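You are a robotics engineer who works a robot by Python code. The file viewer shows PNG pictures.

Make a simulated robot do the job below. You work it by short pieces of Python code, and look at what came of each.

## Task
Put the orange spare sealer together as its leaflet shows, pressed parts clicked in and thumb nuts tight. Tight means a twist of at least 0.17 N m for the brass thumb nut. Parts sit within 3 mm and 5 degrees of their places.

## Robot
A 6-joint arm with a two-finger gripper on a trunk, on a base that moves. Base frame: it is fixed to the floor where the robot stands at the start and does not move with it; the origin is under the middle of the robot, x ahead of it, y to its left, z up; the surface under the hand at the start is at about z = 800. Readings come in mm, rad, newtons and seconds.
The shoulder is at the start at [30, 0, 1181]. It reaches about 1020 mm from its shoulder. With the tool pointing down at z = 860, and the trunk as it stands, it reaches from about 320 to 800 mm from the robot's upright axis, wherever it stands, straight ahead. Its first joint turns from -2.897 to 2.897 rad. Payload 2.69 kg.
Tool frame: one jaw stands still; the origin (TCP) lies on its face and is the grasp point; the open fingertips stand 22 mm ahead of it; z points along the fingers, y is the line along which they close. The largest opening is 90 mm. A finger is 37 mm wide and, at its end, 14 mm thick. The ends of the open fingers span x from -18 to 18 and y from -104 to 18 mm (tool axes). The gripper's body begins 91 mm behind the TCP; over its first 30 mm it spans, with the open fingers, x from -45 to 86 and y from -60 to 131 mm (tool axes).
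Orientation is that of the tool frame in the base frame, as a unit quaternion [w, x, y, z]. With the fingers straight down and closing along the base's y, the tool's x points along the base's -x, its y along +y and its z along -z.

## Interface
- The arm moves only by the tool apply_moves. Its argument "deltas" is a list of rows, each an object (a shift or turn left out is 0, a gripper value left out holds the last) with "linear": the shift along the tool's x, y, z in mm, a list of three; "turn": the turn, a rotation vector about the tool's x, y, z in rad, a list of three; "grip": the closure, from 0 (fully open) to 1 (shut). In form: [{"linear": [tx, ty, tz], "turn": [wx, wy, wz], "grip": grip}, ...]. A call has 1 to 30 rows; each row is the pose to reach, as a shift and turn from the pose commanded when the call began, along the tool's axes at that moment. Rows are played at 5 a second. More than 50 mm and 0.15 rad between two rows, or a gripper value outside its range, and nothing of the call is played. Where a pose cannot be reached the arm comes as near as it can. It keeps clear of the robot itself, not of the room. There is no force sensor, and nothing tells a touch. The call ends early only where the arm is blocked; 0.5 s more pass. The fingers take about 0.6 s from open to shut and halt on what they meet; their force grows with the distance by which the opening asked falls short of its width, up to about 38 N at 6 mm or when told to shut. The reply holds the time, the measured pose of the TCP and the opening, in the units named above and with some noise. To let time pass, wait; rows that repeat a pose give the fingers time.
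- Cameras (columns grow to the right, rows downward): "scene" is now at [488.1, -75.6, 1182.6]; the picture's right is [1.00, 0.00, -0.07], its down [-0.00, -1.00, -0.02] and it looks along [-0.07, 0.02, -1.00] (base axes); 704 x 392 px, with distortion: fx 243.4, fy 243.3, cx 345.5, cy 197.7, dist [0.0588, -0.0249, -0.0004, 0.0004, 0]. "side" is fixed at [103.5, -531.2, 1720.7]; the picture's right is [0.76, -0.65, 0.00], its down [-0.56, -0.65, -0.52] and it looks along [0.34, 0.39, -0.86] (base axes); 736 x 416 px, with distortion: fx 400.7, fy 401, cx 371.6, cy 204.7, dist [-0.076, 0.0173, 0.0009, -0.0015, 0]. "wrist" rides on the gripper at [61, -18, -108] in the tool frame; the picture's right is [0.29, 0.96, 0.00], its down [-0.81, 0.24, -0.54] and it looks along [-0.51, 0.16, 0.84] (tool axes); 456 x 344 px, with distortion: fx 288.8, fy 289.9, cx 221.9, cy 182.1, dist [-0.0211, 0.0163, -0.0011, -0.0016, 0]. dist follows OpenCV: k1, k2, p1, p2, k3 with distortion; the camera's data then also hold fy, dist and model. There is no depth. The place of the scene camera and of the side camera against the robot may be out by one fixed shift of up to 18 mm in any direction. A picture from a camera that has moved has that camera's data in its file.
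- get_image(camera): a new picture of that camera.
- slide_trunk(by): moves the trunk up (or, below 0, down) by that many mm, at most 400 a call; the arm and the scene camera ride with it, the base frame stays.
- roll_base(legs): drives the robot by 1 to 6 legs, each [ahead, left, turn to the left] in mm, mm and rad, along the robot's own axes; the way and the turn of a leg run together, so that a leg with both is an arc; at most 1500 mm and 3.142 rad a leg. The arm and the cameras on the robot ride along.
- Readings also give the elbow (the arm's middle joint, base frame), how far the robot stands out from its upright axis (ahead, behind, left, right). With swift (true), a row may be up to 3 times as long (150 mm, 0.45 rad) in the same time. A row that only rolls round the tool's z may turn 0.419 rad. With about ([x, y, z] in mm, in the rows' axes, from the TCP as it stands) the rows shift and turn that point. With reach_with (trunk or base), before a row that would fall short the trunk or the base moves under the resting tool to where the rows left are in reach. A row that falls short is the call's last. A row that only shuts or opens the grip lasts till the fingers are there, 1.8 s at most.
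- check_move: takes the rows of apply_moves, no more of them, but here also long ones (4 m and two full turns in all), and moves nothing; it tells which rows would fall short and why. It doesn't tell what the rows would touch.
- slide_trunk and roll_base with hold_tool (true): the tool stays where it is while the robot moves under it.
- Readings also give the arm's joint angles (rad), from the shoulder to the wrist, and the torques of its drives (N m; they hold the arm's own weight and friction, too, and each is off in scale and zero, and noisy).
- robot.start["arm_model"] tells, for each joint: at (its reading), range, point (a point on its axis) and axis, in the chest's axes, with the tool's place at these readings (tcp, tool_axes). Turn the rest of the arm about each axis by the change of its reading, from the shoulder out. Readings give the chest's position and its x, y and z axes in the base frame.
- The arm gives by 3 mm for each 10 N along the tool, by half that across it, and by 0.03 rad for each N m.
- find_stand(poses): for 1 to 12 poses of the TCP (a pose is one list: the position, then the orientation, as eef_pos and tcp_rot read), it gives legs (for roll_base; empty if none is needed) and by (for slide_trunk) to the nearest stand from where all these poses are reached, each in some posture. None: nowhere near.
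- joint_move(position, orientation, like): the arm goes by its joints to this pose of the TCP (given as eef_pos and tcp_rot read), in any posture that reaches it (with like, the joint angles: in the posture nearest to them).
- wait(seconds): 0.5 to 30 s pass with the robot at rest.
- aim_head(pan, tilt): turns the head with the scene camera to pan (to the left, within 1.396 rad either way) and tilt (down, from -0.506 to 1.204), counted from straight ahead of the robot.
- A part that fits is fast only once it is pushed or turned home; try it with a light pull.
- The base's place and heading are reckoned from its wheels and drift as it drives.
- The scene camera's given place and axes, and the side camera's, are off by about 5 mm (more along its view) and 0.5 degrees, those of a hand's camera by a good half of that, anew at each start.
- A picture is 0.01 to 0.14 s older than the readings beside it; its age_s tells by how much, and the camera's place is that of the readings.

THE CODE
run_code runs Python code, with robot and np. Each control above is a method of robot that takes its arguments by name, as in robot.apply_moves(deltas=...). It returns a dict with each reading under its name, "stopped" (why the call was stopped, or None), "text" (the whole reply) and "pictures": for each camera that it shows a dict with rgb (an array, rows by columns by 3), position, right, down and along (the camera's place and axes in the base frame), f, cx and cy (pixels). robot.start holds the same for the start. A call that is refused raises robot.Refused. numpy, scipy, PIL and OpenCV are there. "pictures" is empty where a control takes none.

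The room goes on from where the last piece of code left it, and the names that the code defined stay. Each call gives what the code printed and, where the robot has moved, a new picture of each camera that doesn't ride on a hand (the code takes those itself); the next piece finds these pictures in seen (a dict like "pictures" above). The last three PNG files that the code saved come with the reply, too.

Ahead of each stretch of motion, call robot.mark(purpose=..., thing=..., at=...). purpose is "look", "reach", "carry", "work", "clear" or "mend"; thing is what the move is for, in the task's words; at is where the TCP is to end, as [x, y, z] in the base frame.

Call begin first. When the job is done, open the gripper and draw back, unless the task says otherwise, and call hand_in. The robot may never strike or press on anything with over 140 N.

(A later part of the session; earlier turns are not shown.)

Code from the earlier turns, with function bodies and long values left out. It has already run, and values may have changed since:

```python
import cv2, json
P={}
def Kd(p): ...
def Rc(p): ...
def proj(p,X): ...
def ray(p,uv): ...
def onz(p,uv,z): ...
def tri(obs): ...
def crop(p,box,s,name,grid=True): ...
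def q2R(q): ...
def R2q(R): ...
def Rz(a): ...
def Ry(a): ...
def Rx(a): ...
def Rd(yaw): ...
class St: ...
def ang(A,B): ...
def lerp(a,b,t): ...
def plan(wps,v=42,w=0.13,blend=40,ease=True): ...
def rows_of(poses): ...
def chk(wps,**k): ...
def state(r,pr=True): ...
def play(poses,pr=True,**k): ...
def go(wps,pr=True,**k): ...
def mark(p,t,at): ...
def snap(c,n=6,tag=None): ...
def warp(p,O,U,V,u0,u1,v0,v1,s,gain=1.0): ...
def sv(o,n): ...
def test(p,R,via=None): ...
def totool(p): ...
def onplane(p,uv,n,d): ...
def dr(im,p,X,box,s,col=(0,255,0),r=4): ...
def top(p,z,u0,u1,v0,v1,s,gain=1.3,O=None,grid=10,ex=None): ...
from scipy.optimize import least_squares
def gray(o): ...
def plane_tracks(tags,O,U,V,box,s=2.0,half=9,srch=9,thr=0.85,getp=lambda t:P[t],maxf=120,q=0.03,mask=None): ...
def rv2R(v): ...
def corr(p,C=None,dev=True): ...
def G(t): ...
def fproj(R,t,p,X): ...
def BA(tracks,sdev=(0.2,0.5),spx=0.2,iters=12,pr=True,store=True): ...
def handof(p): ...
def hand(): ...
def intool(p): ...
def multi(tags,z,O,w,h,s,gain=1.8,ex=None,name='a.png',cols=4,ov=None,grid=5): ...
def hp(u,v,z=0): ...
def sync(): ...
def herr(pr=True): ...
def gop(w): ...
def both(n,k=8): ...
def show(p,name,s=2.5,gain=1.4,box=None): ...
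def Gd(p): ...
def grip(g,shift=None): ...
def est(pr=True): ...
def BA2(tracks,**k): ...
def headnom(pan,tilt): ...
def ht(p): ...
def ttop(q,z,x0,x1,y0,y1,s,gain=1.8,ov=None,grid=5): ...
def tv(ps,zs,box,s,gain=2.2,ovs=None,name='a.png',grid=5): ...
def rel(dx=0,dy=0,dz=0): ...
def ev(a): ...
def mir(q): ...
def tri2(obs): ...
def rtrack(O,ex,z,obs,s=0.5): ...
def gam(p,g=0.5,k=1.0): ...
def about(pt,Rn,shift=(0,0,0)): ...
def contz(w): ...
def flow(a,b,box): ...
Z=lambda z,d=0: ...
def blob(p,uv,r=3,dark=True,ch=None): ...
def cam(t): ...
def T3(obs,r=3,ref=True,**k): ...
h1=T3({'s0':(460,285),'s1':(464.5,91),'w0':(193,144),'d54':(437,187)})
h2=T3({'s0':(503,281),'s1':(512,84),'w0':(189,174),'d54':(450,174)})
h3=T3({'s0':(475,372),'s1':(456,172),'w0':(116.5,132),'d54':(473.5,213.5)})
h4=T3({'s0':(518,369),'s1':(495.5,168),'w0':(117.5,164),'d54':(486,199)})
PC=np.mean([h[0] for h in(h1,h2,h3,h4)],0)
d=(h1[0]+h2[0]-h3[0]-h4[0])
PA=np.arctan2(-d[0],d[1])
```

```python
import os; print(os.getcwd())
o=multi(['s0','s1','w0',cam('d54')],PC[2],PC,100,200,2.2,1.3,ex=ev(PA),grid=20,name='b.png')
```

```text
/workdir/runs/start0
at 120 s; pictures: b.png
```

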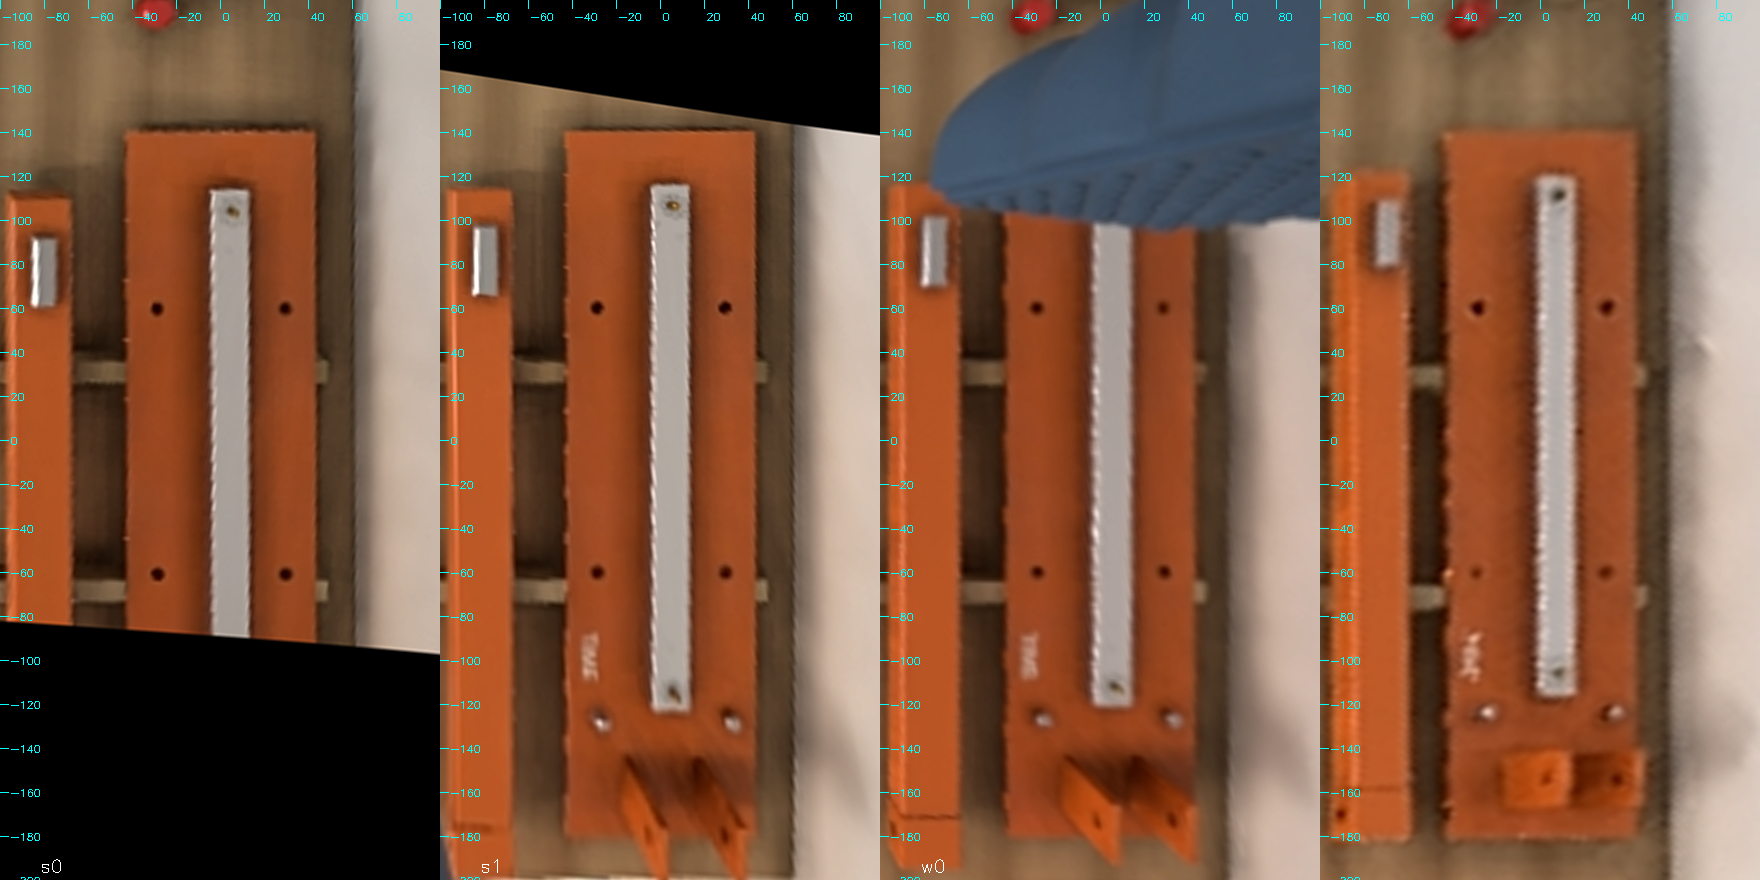

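```python
print([(t,P[t]['rd']['opening']) for t in P if t[0]=='w' and 'rd' in P[t]])
def sheet(tags,name,s=1.6,gain=1.6,cols=3,box=None):
    ims=[]
    for t in tags:
        p=P[t] if isinstance(t,str) else t; h,w=p['rgb'].shape[:2]; o=np.clip(crop(p,box or (0,0,w,h),s,None)*gain,0,255).astype(np.uint8)
        cv2.putText(o,'%s op %.1f'%(p.get('tag'),p['rd']['opening']),(30,o.shape[0]-8),0,0.6,(255,255,255),1); ims.append(o)
    H=max(i.shape[0] for i in ims); W=max(i.shape[1] for i in ims)
    ims=[np.pad(i,((0,H-i.shape[0]),(0,W-i.shape[1]),(0,0))) for i in ims]
    while len(ims)%cols: ims.append(np.zeros_like(ims[0]))
    sv(np.vstack([np.hstack(ims[i:i+cols]) for i in range(0,len(ims),cols)]),name)
sheet(['w28','w30','w33','w47','w48','w53'],'a.png',1.4)
sheet(['s28','s33','s47','s53'],'b.png',1.3,cols=2)
```

```text
[('w3', 89.9), ('w5', 89.9), ('w6', 33.3), ('w7', 31.5), ('w8', 31.5), ('w9', 18.5), ('w10', 36.2), ('w11', 24.5), ('w12', 24.5), ('w13', 24.5), ('w14', 24.5), ('w15', 24.5), ('w16', 24.5), ('w17', 62.3), ('w18', 59.8), ('w19', 55.8), ('w20', 55.8), ('w21', 55.8), ('w22', 55.8), ('w23', 55.8), ('w24', 55.8), ('w25', 23.4), ('w26', 21.0), ('w27', 12.0), ('w28', 12.0), ('w29', 12.0), ('w30', 12.0), ('w31', 11.5), ('w32', 11.5), ('w33', 11.5), ('w34', 11.5), ('w35', 11.5), ('w36', 24.2), ('w37', 24.2), ('w38', 20.3), ('w39', 20.3), ('w40', 20.3), ('wp848', 20.3), ('wp849', 20.3), ('wp850', 20.3), ('w41', 20.3), ('w42', 20.3), ('wq', 34.4), ('wq847', 20.3), ('wq849', 20.3), ('w43', 21.2), ('w44', 20.2), ('w45', 20.2), ('w46', 20.2), ('w47', 45.7), ('w48', 42.6), ('w49', 34.4), ('w50', 34.4), ('w51', 34.4), ('w52', 34.4), ('w53', 34.4)]
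at 120 s; pictures: a.png, b.png
```

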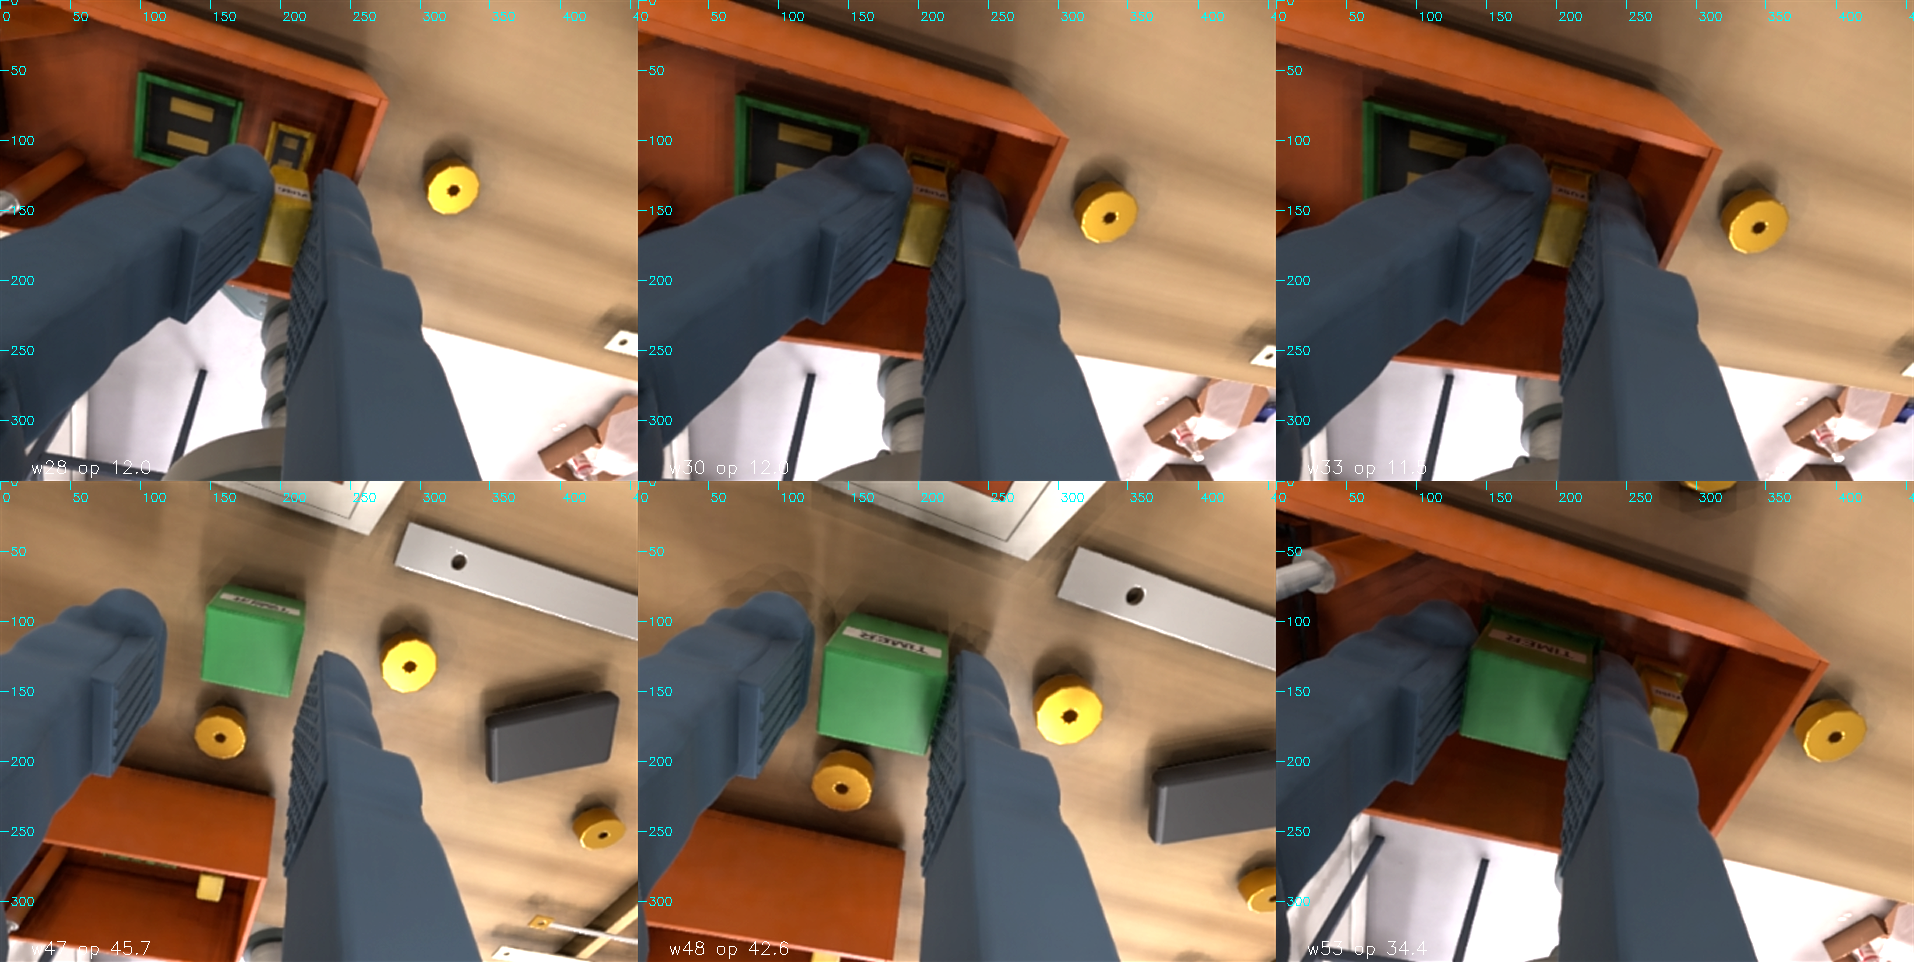

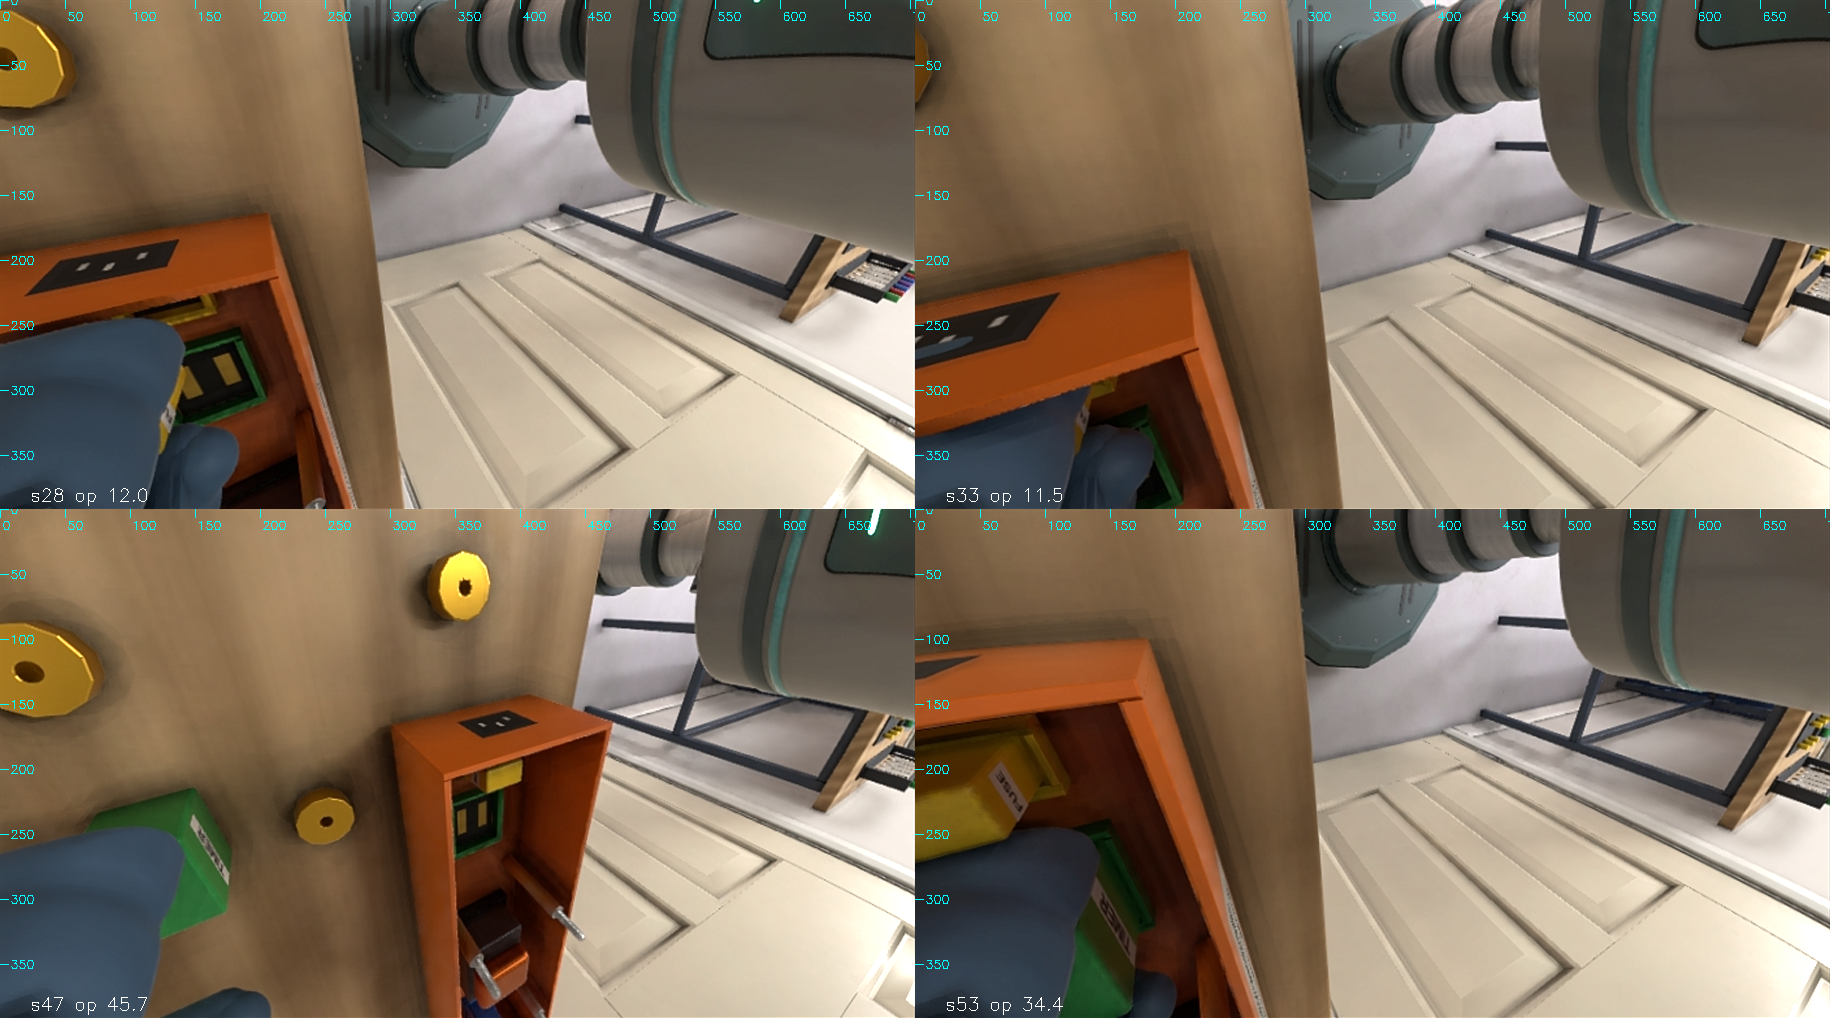

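```python
sheet(['w28','w42','w47'],'a.png',4,2.4,cols=3,box=(40,60,230,250))
sheet(['w11','w53','w19'],'b.png',4,2.4,cols=3,box=(10,50,200,240))
sheet(['s28','s42','s47','s11'],'c.png',4,2.4,cols=2,box=(40,230,260,392))
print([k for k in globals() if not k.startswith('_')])
```

```text
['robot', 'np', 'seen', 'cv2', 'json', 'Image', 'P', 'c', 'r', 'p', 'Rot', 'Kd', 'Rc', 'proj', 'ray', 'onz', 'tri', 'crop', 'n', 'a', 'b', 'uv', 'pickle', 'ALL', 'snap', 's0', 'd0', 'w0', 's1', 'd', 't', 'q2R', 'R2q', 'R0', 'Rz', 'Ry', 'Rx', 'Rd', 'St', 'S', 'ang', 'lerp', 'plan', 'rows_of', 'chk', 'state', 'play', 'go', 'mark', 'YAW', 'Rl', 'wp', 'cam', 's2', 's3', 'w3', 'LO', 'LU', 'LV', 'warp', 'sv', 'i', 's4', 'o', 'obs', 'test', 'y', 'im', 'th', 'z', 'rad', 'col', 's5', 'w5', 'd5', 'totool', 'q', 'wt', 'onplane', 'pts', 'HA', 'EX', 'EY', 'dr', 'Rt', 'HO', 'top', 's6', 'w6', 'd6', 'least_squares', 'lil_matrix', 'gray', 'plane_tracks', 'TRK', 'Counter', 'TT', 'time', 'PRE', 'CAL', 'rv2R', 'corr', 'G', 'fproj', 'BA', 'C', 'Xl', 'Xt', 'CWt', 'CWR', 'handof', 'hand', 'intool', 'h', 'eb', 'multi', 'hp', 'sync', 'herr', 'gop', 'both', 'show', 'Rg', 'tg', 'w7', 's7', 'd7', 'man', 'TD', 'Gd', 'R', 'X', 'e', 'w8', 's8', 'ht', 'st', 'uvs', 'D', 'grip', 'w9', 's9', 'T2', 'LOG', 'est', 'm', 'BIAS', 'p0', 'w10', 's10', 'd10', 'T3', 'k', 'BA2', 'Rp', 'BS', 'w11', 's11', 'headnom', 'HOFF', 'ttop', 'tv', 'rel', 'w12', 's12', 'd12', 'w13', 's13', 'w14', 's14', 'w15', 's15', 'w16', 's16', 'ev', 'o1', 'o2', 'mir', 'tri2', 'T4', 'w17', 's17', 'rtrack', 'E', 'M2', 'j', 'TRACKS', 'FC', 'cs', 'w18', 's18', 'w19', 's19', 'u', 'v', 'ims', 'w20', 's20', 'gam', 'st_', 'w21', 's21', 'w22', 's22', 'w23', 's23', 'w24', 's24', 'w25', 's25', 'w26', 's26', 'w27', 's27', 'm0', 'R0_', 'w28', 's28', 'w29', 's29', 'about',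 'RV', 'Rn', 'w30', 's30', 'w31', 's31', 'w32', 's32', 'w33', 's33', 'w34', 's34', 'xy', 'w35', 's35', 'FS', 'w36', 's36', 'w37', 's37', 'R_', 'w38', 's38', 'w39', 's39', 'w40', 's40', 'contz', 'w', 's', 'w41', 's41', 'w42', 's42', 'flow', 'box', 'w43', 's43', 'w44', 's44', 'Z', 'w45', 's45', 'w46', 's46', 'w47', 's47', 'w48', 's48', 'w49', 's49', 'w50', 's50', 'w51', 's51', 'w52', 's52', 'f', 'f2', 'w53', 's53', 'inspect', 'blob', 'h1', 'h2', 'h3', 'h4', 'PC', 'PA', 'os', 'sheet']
at 120 s; pictures: c.png
```

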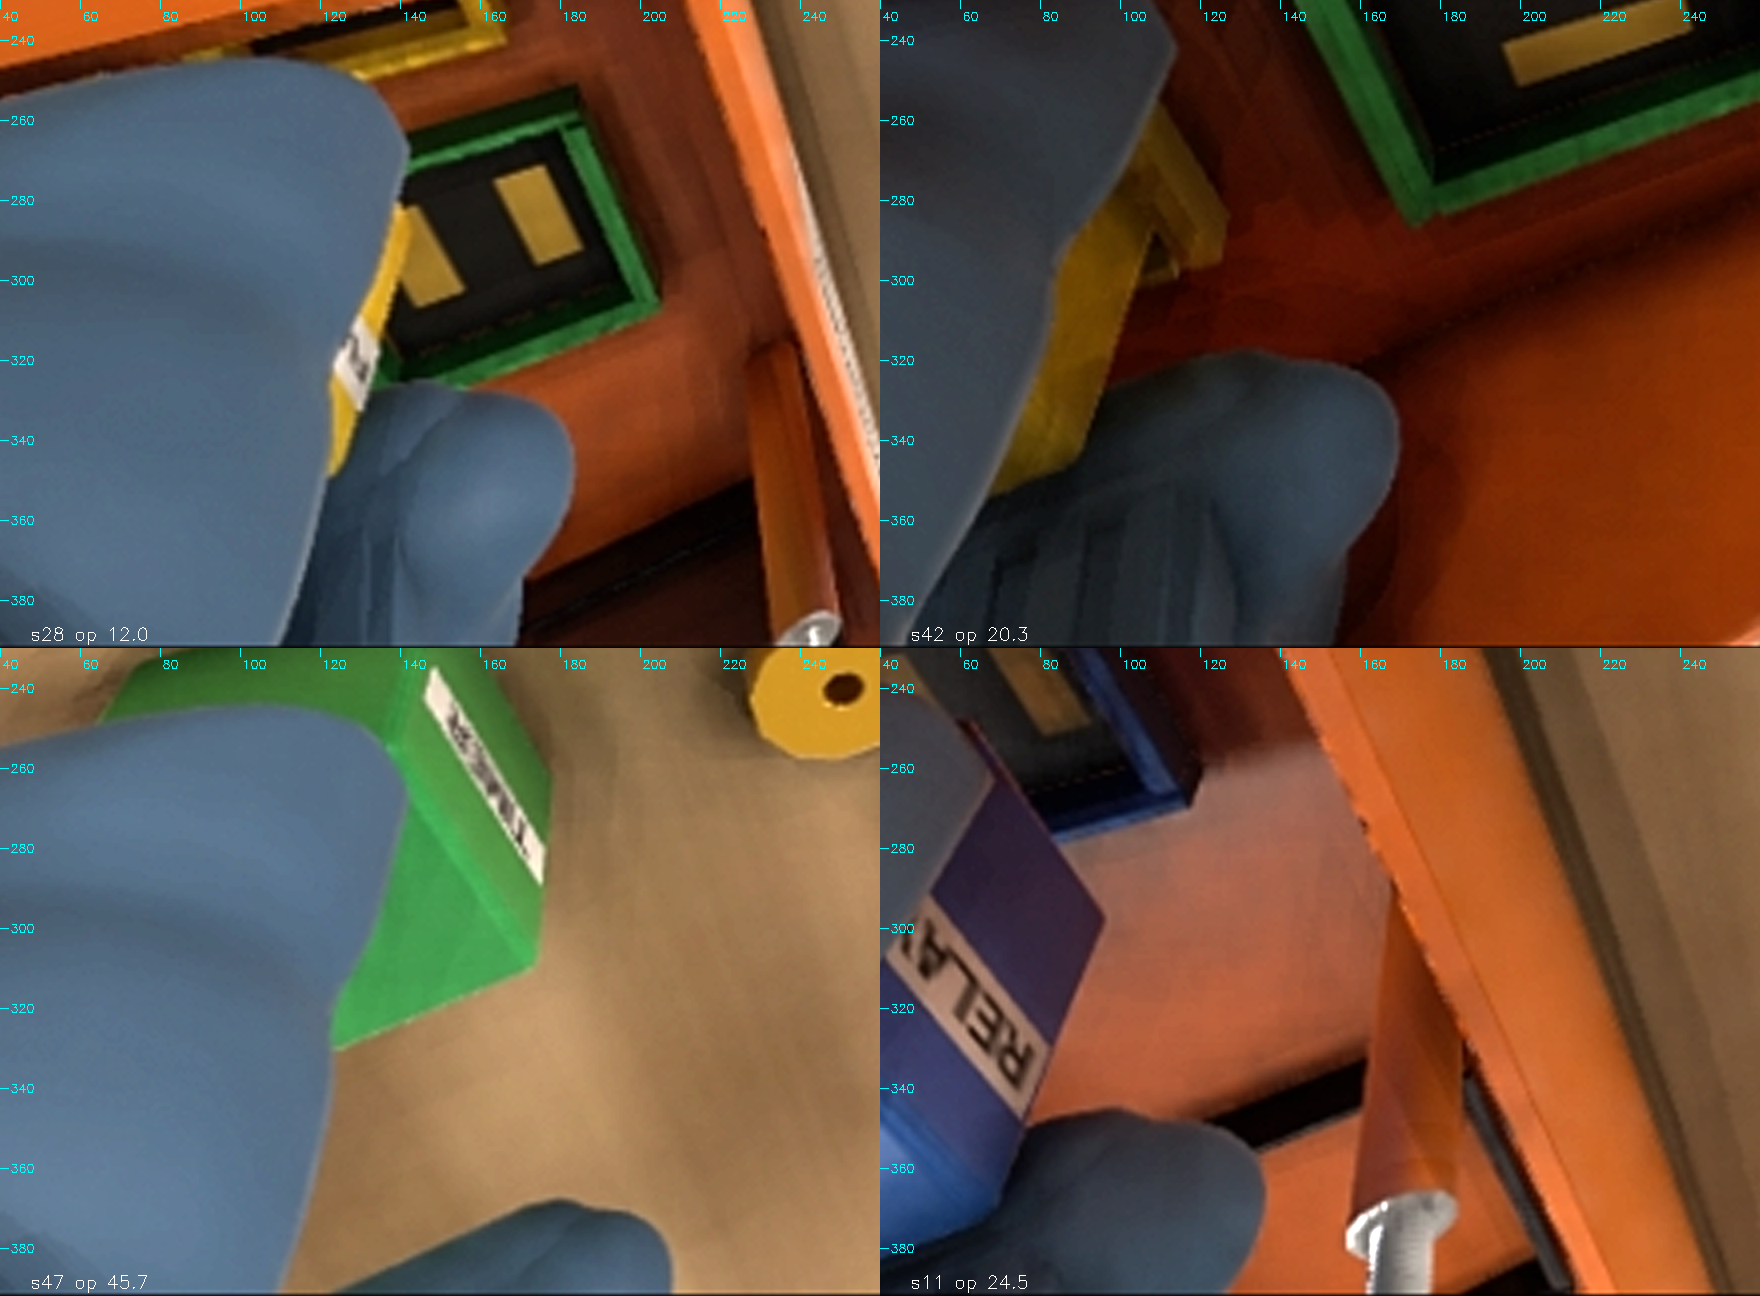

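View /workdir/runs/start0/a.png

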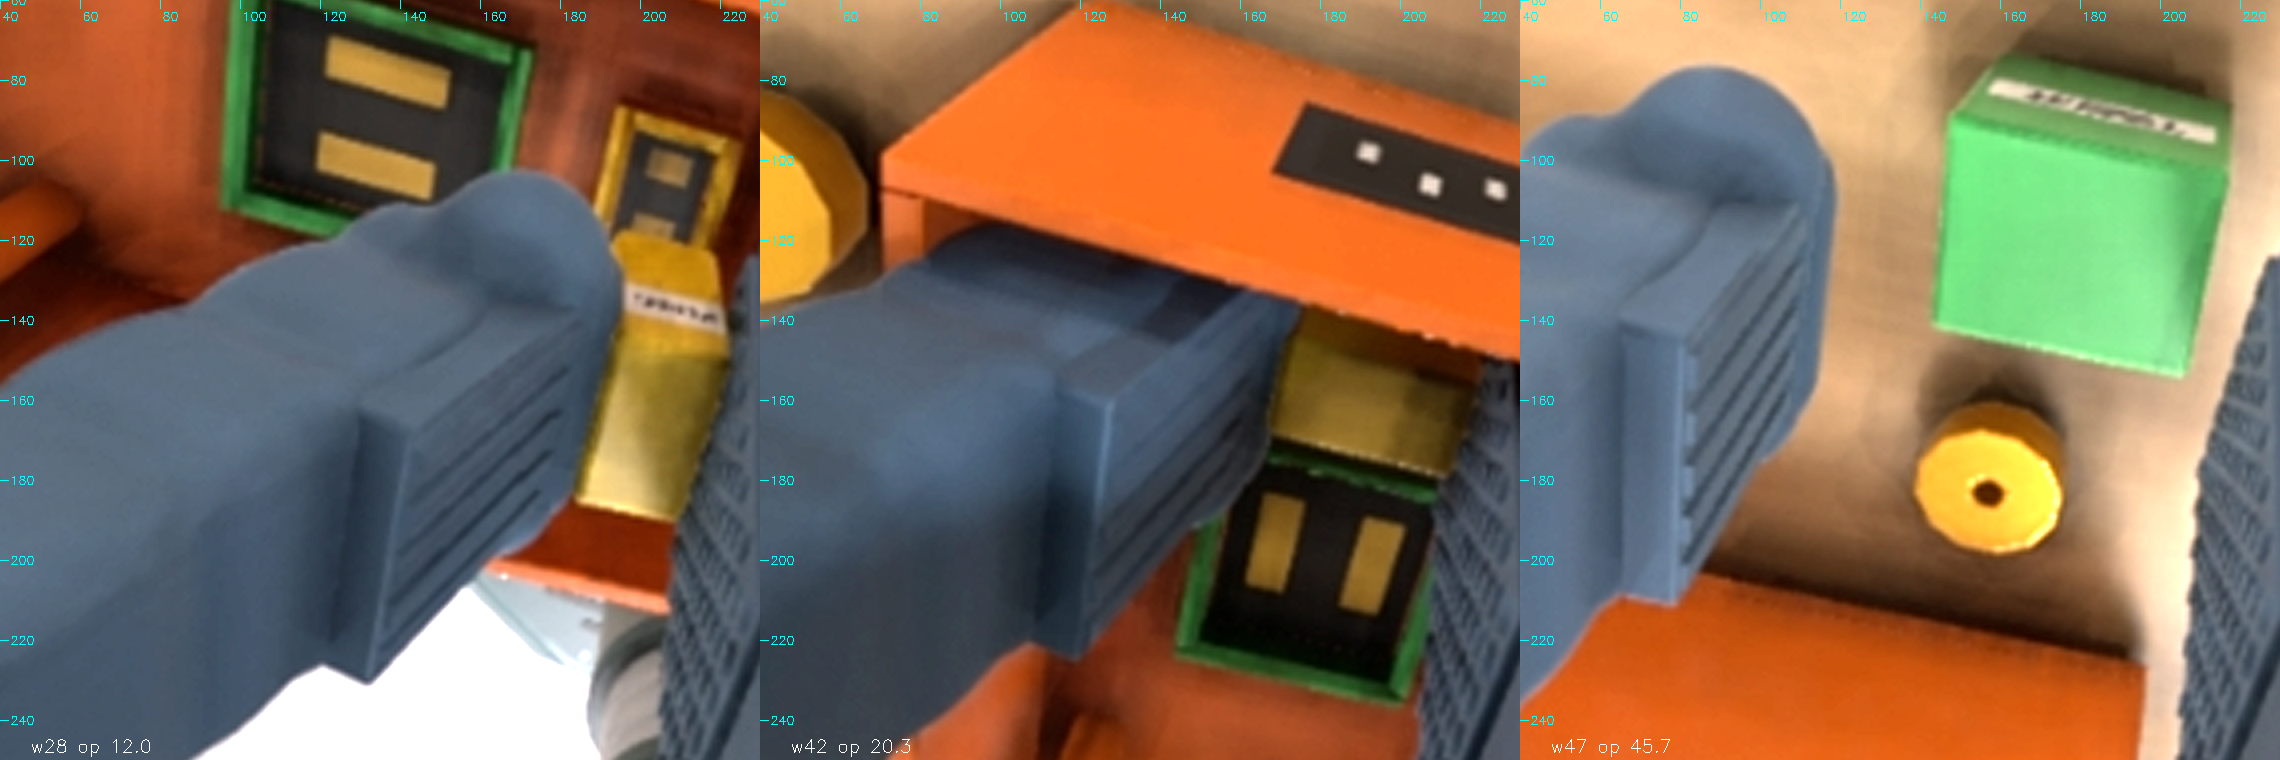

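View /workdir/runs/start0/b.png

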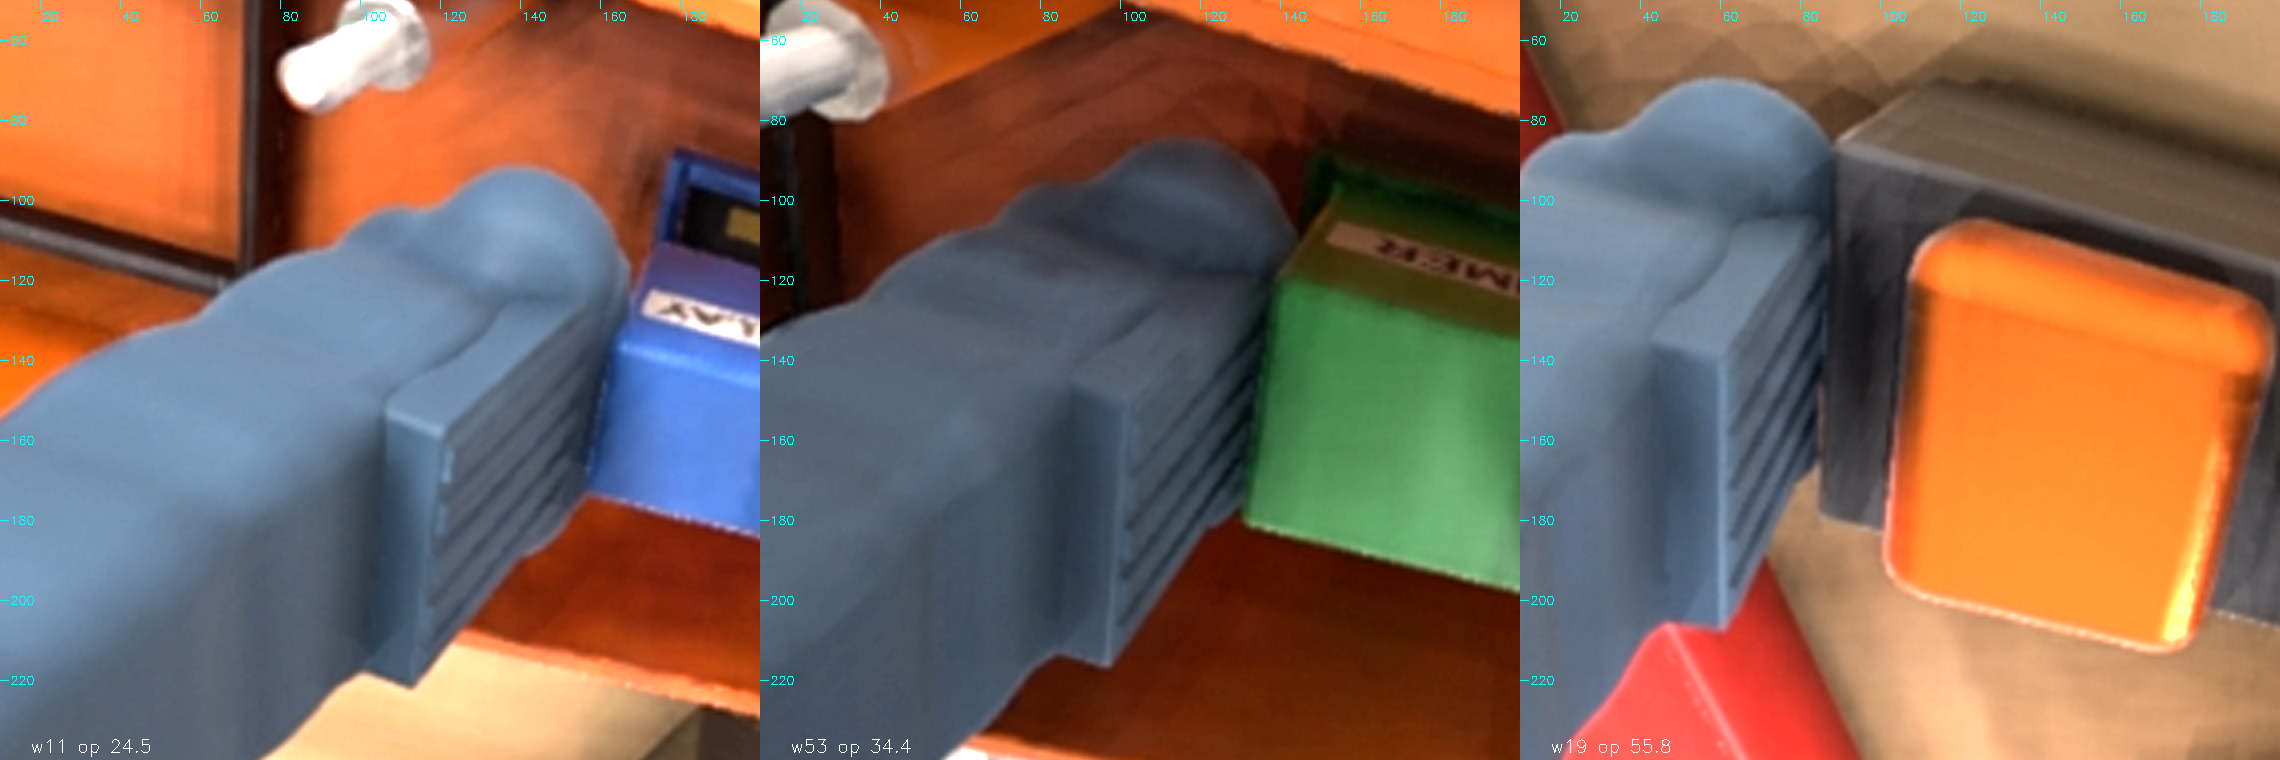

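```python
FO={12.0:((142,167.5),(132,231),(185,138)),20.3:((127,160.5),(119,225),None),24.5:((120,158),(113,222),(156,124)),34.4:((101.5,151),(97,216.5),(136,117)),45.7:((81,144),(79,211),(111,110)),55.8:((61,139),(61,207.5),(85,104))}
cw=intool(P['w53']); print(cw['position'])
for op,(A_,B_,C_) in FO.items():
    f=lambda x: np.r_[proj(cw,[x[0],x[1],x[2]])[0]-A_,proj(cw,[-x[0],x[1],x[2]])[0]-B_]
    s_=least_squares(f,[14,-op-8,-15]); o=''
    if C_:
        d=ray(cw,C_)[0]; t=(s_.x[0]-cw['position'][0])/d[0]; Cc=cw['position']+t*d; o=(Cc,np.degrees(np.arctan2(Cc[1]-s_.x[1],Cc[2]-s_.x[2])))
    print(op,s_.x,s_.fun,o)
# fixed pad for reference
show(P['w47'],'f1.png',5,2.2,box=(180,100,320,300))
```

```text
[  61.32  -15.17 -107.  ]
12.0 [ 13.2  -26.08 -31.33] [ 0.39  0.07 -0.45 -0.08] (array([ 13.2 , -16.15,  -3.11]), np.float64(19.389854015094127))
20.3 [ 13.31 -31.03 -29.73] [ 0.37  0.05 -0.43 -0.06] 
24.5 [ 13.16 -33.32 -29.08] [ 0.35  0.04 -0.41 -0.05] (array([ 13.16, -28.62,   2.51]), np.float64(8.466483651006758))
34.4 [ 13.29 -39.22 -28.01] [ 0.39  0.03 -0.45 -0.04] (array([ 13.29, -36.88,   3.6 ]), np.float64(4.240682180360503))
45.7 [ 13.39 -45.66 -27.18] [ 0.27  0.01 -0.31 -0.01] (array([ 13.39, -46.65,   3.46]), np.float64(-1.8509406285301566))
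55.8 [ 13.43 -51.53 -27.35] [-0.09  0.    0.11 -0.  ] (array([ 13.43, -56.13,   2.29]), np.float64(-8.823039296988542))
at 120 s; pictures: f1.png
```

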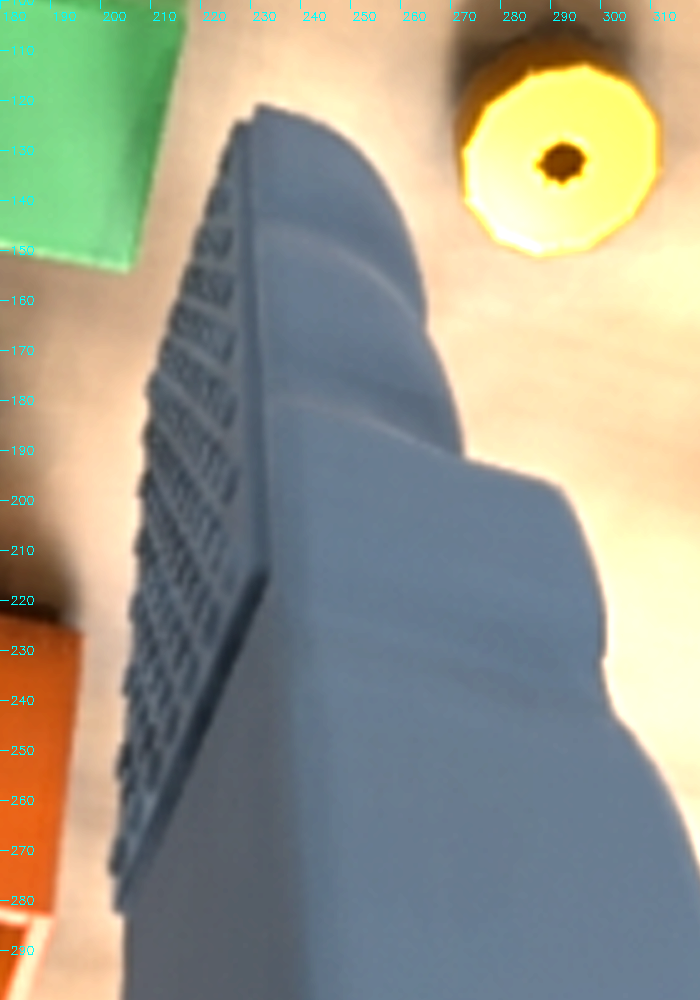

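```python
f=lambda x: np.r_[proj(cw,[x[0],x[1],x[2]])[0]-(231,214),proj(cw,[-x[0],x[1],x[2]])[0]-(203.5,282.5)]
s_=least_squares(f,[14,0,-15]); print('fixed rear',s_.x,s_.fun)
d=ray(cw,(228,124))[0]; print('fixed front',cw['position']+d*(s_.x[0]-cw['position'][0])/d[0])
# silhouette points of the ear
SIL={'w28':[(152,110),(160,104.5),(169,102.5),(178,105),(186,111),(191,119)],
'w11':[(122,99.5),(130,93.5),(140,91.5),(150,94),(158,100.5),(163,109)],
'w47':[(70,85),(78,78.5),(88,76.5),(98,79),(107,86),(113,94)],
'w19':[(42,79),(50,72),(60,69.5),(70,71.5),(79,78),(85,85)],
's28':[(165,328.5),(175,332),(181,339),(183.5,348),(181,359),(176,367)],
's42':[(146,320),(157,322.5),(165,328),(169,338),(168,349),(163,359)],
's11':[(115,349),(126,353),(133,359),(136,367),(134.5,376)],
's47':[(195,370.5),(202,374.5),(206.5,381),(208,389)]}
def fmodel(x,op):
    yh,zh,R,xs,r,a0,ka=x; a=a0+ka*(op-30); return np.array([xs,yh+R*np.sin(a),zh+R*np.cos(a)])
def res(x):
    o=[]
    for t,pts in SIL.items():
        q=ht(P[t]); c=fmodel(x,P[t]['rd']['opening'])*[1 if t[0]=='w' else -1,1,1]
        D=ray(q,pts); v=c-q['position']; o+=list(np.linalg.norm(v-(D@v)[:,None]*D,axis=1)-x[4])
    o+= [(x[0]+48)*0.05,(x[1]+85)*0.03]
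    return np.array(o)
s_=least_squares(res,[-48,-85,95,16,7,0.1,-0.01]); print(s_.x, np.round(s_.x[5:],5).tolist(), np.round(s_.fun,1))
FM=s_.x
for op in (0,6,12,16,20,26,35,45,56,70,90): print(op,fmodel(FM,op))
for t in ['28','42','11','47']:
    def r2(x):
        o=[]
        for k in 'ws':
            if k+t not in SIL: return np.zeros(5)
            q=ht(P[k+t]); c=x[:3]*[1 if k=='w' else -1,1,1]; D=ray(q,SIL[k+t]); v=c-q['position']; o+=list(np.linalg.norm(v-(D@v)[:,None]*D,axis=1)-x[3])
        return o
    print(t,P['w'+t]['rd']['opening'],least_squares(r2,[16,-30,8,7]).x)
```

```text
fixed rear [ 14.76   1.09 -45.56] [ 0.02  0.01 -0.03 -0.01]
fixed front [14.76  1.24 20.75]
[-47.79 -85.24  94.17  13.03   8.78   0.07  -0.01] [0.07126, -0.01037] [-0.  -0.2 -0.1 -0.1  0.1  0.5  0.5  0.3  0.2  0.2  0.1  0.3 -0.1  0.
  0.1  0.  -0.1  0.3 -0.3 -0.1  0.2  0.2 -0.1 -0.  -0.2 -0.3 -0.4 -0.3
 -0.4 -0.7 -0.4 -0.5 -0.4 -0.2 -0.1 -0.   0.1  0.3  0.8  1.2  1.1  0.
 -0.4 -0.5 -0.5  0.  -0. ]
0 [ 13.03 -12.67   2.14]
6 [ 13.03 -18.17   4.15]
12 [ 13.03 -23.78   5.82]
16 [ 13.03 -27.58   6.74]
20 [ 13.03 -31.41   7.5 ]
26 [ 13.03 -37.2    8.34]
35 [ 13.03 -45.96   8.92]
45 [ 13.03 -55.72   8.6 ]
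56 [ 13.03 -66.34   7.09]
70 [ 13.03 -79.5    3.44]
90 [ 13.03 -97.07  -4.99]
28 12.0 [ 12.46 -23.56   5.94   9.01]
42 20.3 [ 16. -30.   8.   7.]
11 24.5 [ 13.81 -35.79   7.41   8.87]
47 45.7 [ 12.24 -56.41   8.69   9.22]
at 120 s; pictures: none, as the robot has not moved
```

```python
show(P['d54'],'g1.png',5,1.0,box=(440,250,736,416)); show(P['s1'],'g2.png',6,1.2,box=(380,190,560,300))
am=robot.start['arm_model']; print(am)
```

```text
{'at': [0.39375, 0.33371, 0.0, 1.84499, 0.00052, 0.9615, -0.3941], 'range': [[-2.86234, 2.86234], [-1.46608, 2.05949], [0.0, 0.0], [0.03491, 2.56563], [-2.86234, 2.86234], [-2.00713, 2.00713], [-3.00197, 3.00197]], 'point': [[27.4, 0.9, -172.4], [27.0, 1.1, 0.7], [63.5, -14.1, 115.8], [183.2, -63.9, 371.5], [295.0, -110.3, 335.9], [488.3, -190.6, 191.0], [488.6, -190.7, 121.0]], 'axis': [[0.0025, -0.0009, -1.0], [0.3836, 0.9235, 0.0001], [0.0, 0.0, 0.0], [0.3836, 0.9235, 0.0001], [0.7596, -0.3155, -0.5688], [0.3839, 0.9234, 0.0006], [0.0041, -0.0011, -1.0]], 'slides': [False, False, False, False, False, False, False], 'tcp': [489.3, -190.9, -47.0], 'tool_axes': [[-1.0, -0.0001, -0.0041], [-0.0001, 1.0, -0.0011], [0.0041, -0.0011, -1.0]]}
at 120 s; pictures: g1.png, g2.png
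```

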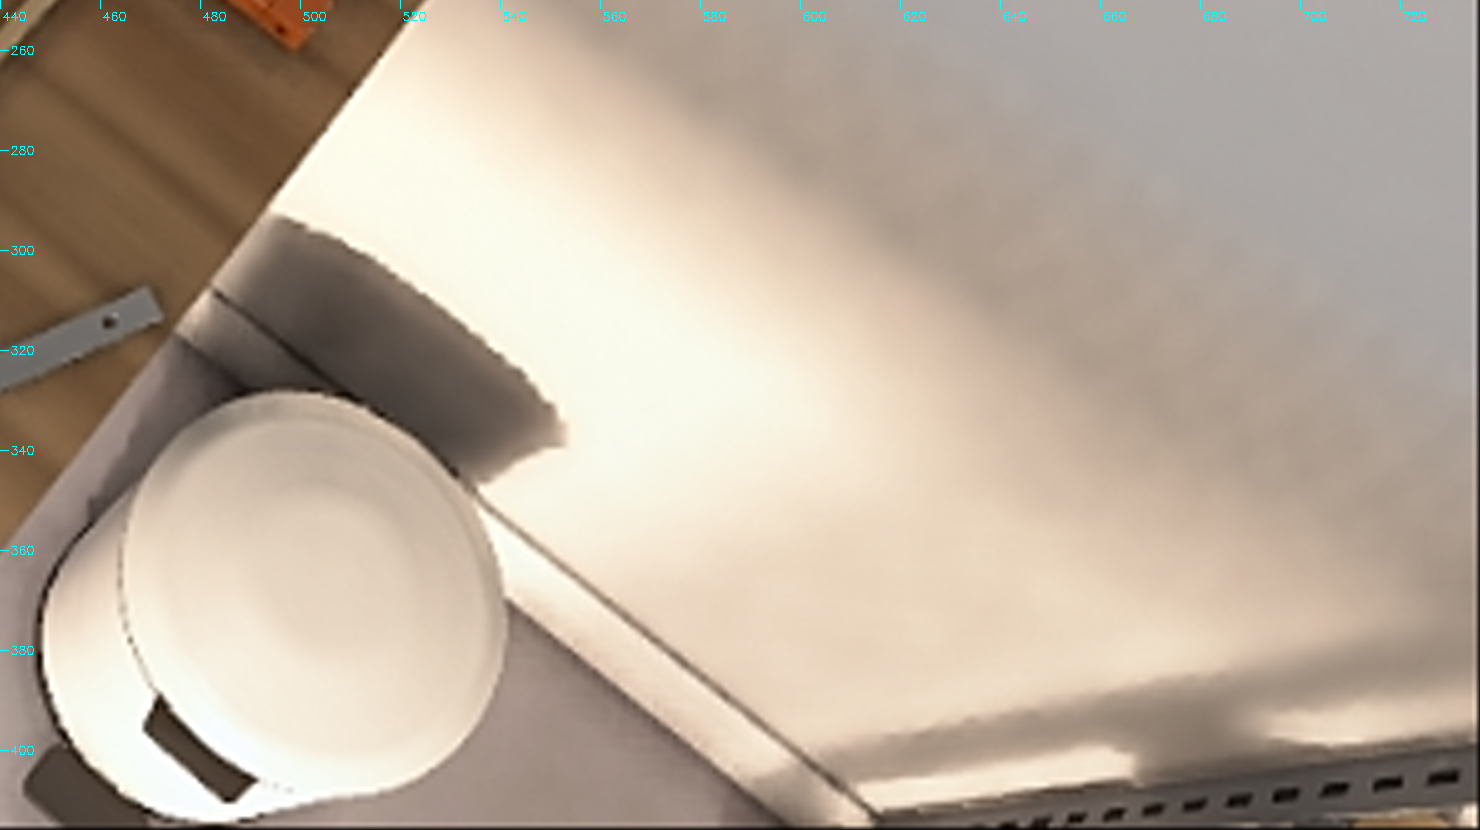

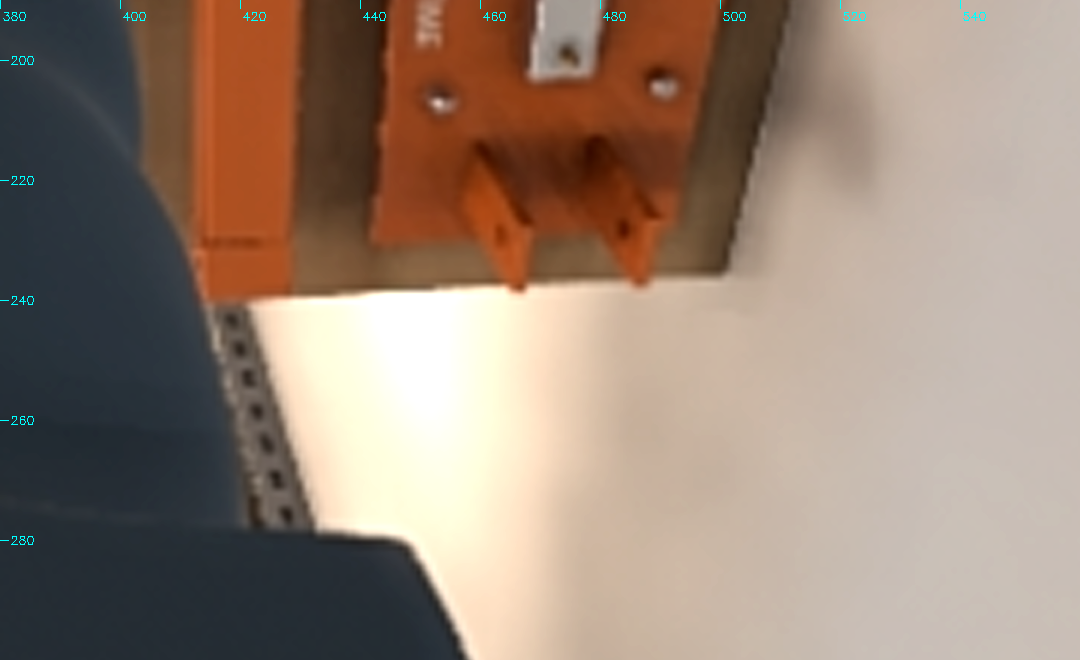

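```python
dq=Gd(P['d54'])
def pl(X): d=np.atleast_2d(X)-PC; return np.c_[d@ev(PA),d@ev(PA+np.pi/2),np.atleast_2d(X)[:,2]]
print(pl(onz(dq,[(475,316),(488,327),(542,370),(597,415)],0)))
for z in (60,80,100): print(z,pl(onz(dq,[(483,307.5),(537,351),(614,413)],z)))
print('table',pl(onz(dq,[(541.5,226.5),(420,145)],801.5)), pl(onz(G('s1'),[(501,235.5)],801.5)))
# shadow of the bracket on the wall, seen by two cameras
print(pl(tri([(G('s1'),(521,217)),(dq,(523,203))])[0]), pl(tri([(G('s1'),(521,217)),(G('w0'),(73,183))])[0]))
show(P['d54'],'g3.png',6,1.5,box=(380,110,560,240)); show(P['w0'],'g4.png',6,1.1,box=(0,130,200,230))
```

```text
[[  57.7  -223.25    0.  ]
 [  55.86 -292.81    0.  ]
 [  57.66 -561.56    0.  ]
 [  55.35 -818.24    0.  ]]
60 [[  87.53 -227.34   60.  ]
 [  85.24 -495.53   60.  ]
 [  82.49 -844.88   60.  ]]
80 [[  79.38 -227.12   80.  ]
 [  77.12 -492.08   80.  ]
 [  74.4  -837.22   80.  ]]
100 [[  71.23 -226.91  100.  ]
 [  69.   -488.63  100.  ]
 [  66.31 -829.55  100.  ]]
table [[  67.31 -213.5   801.5 ]
 [  64.83  193.07  801.5 ]] [[  67.93 -210.18  801.5 ]]
[[  70.56 -141.61  836.8 ]] [[  42.81 -111.22  872.1 ]]
at 120 s; pictures: g3.png, g4.png
```

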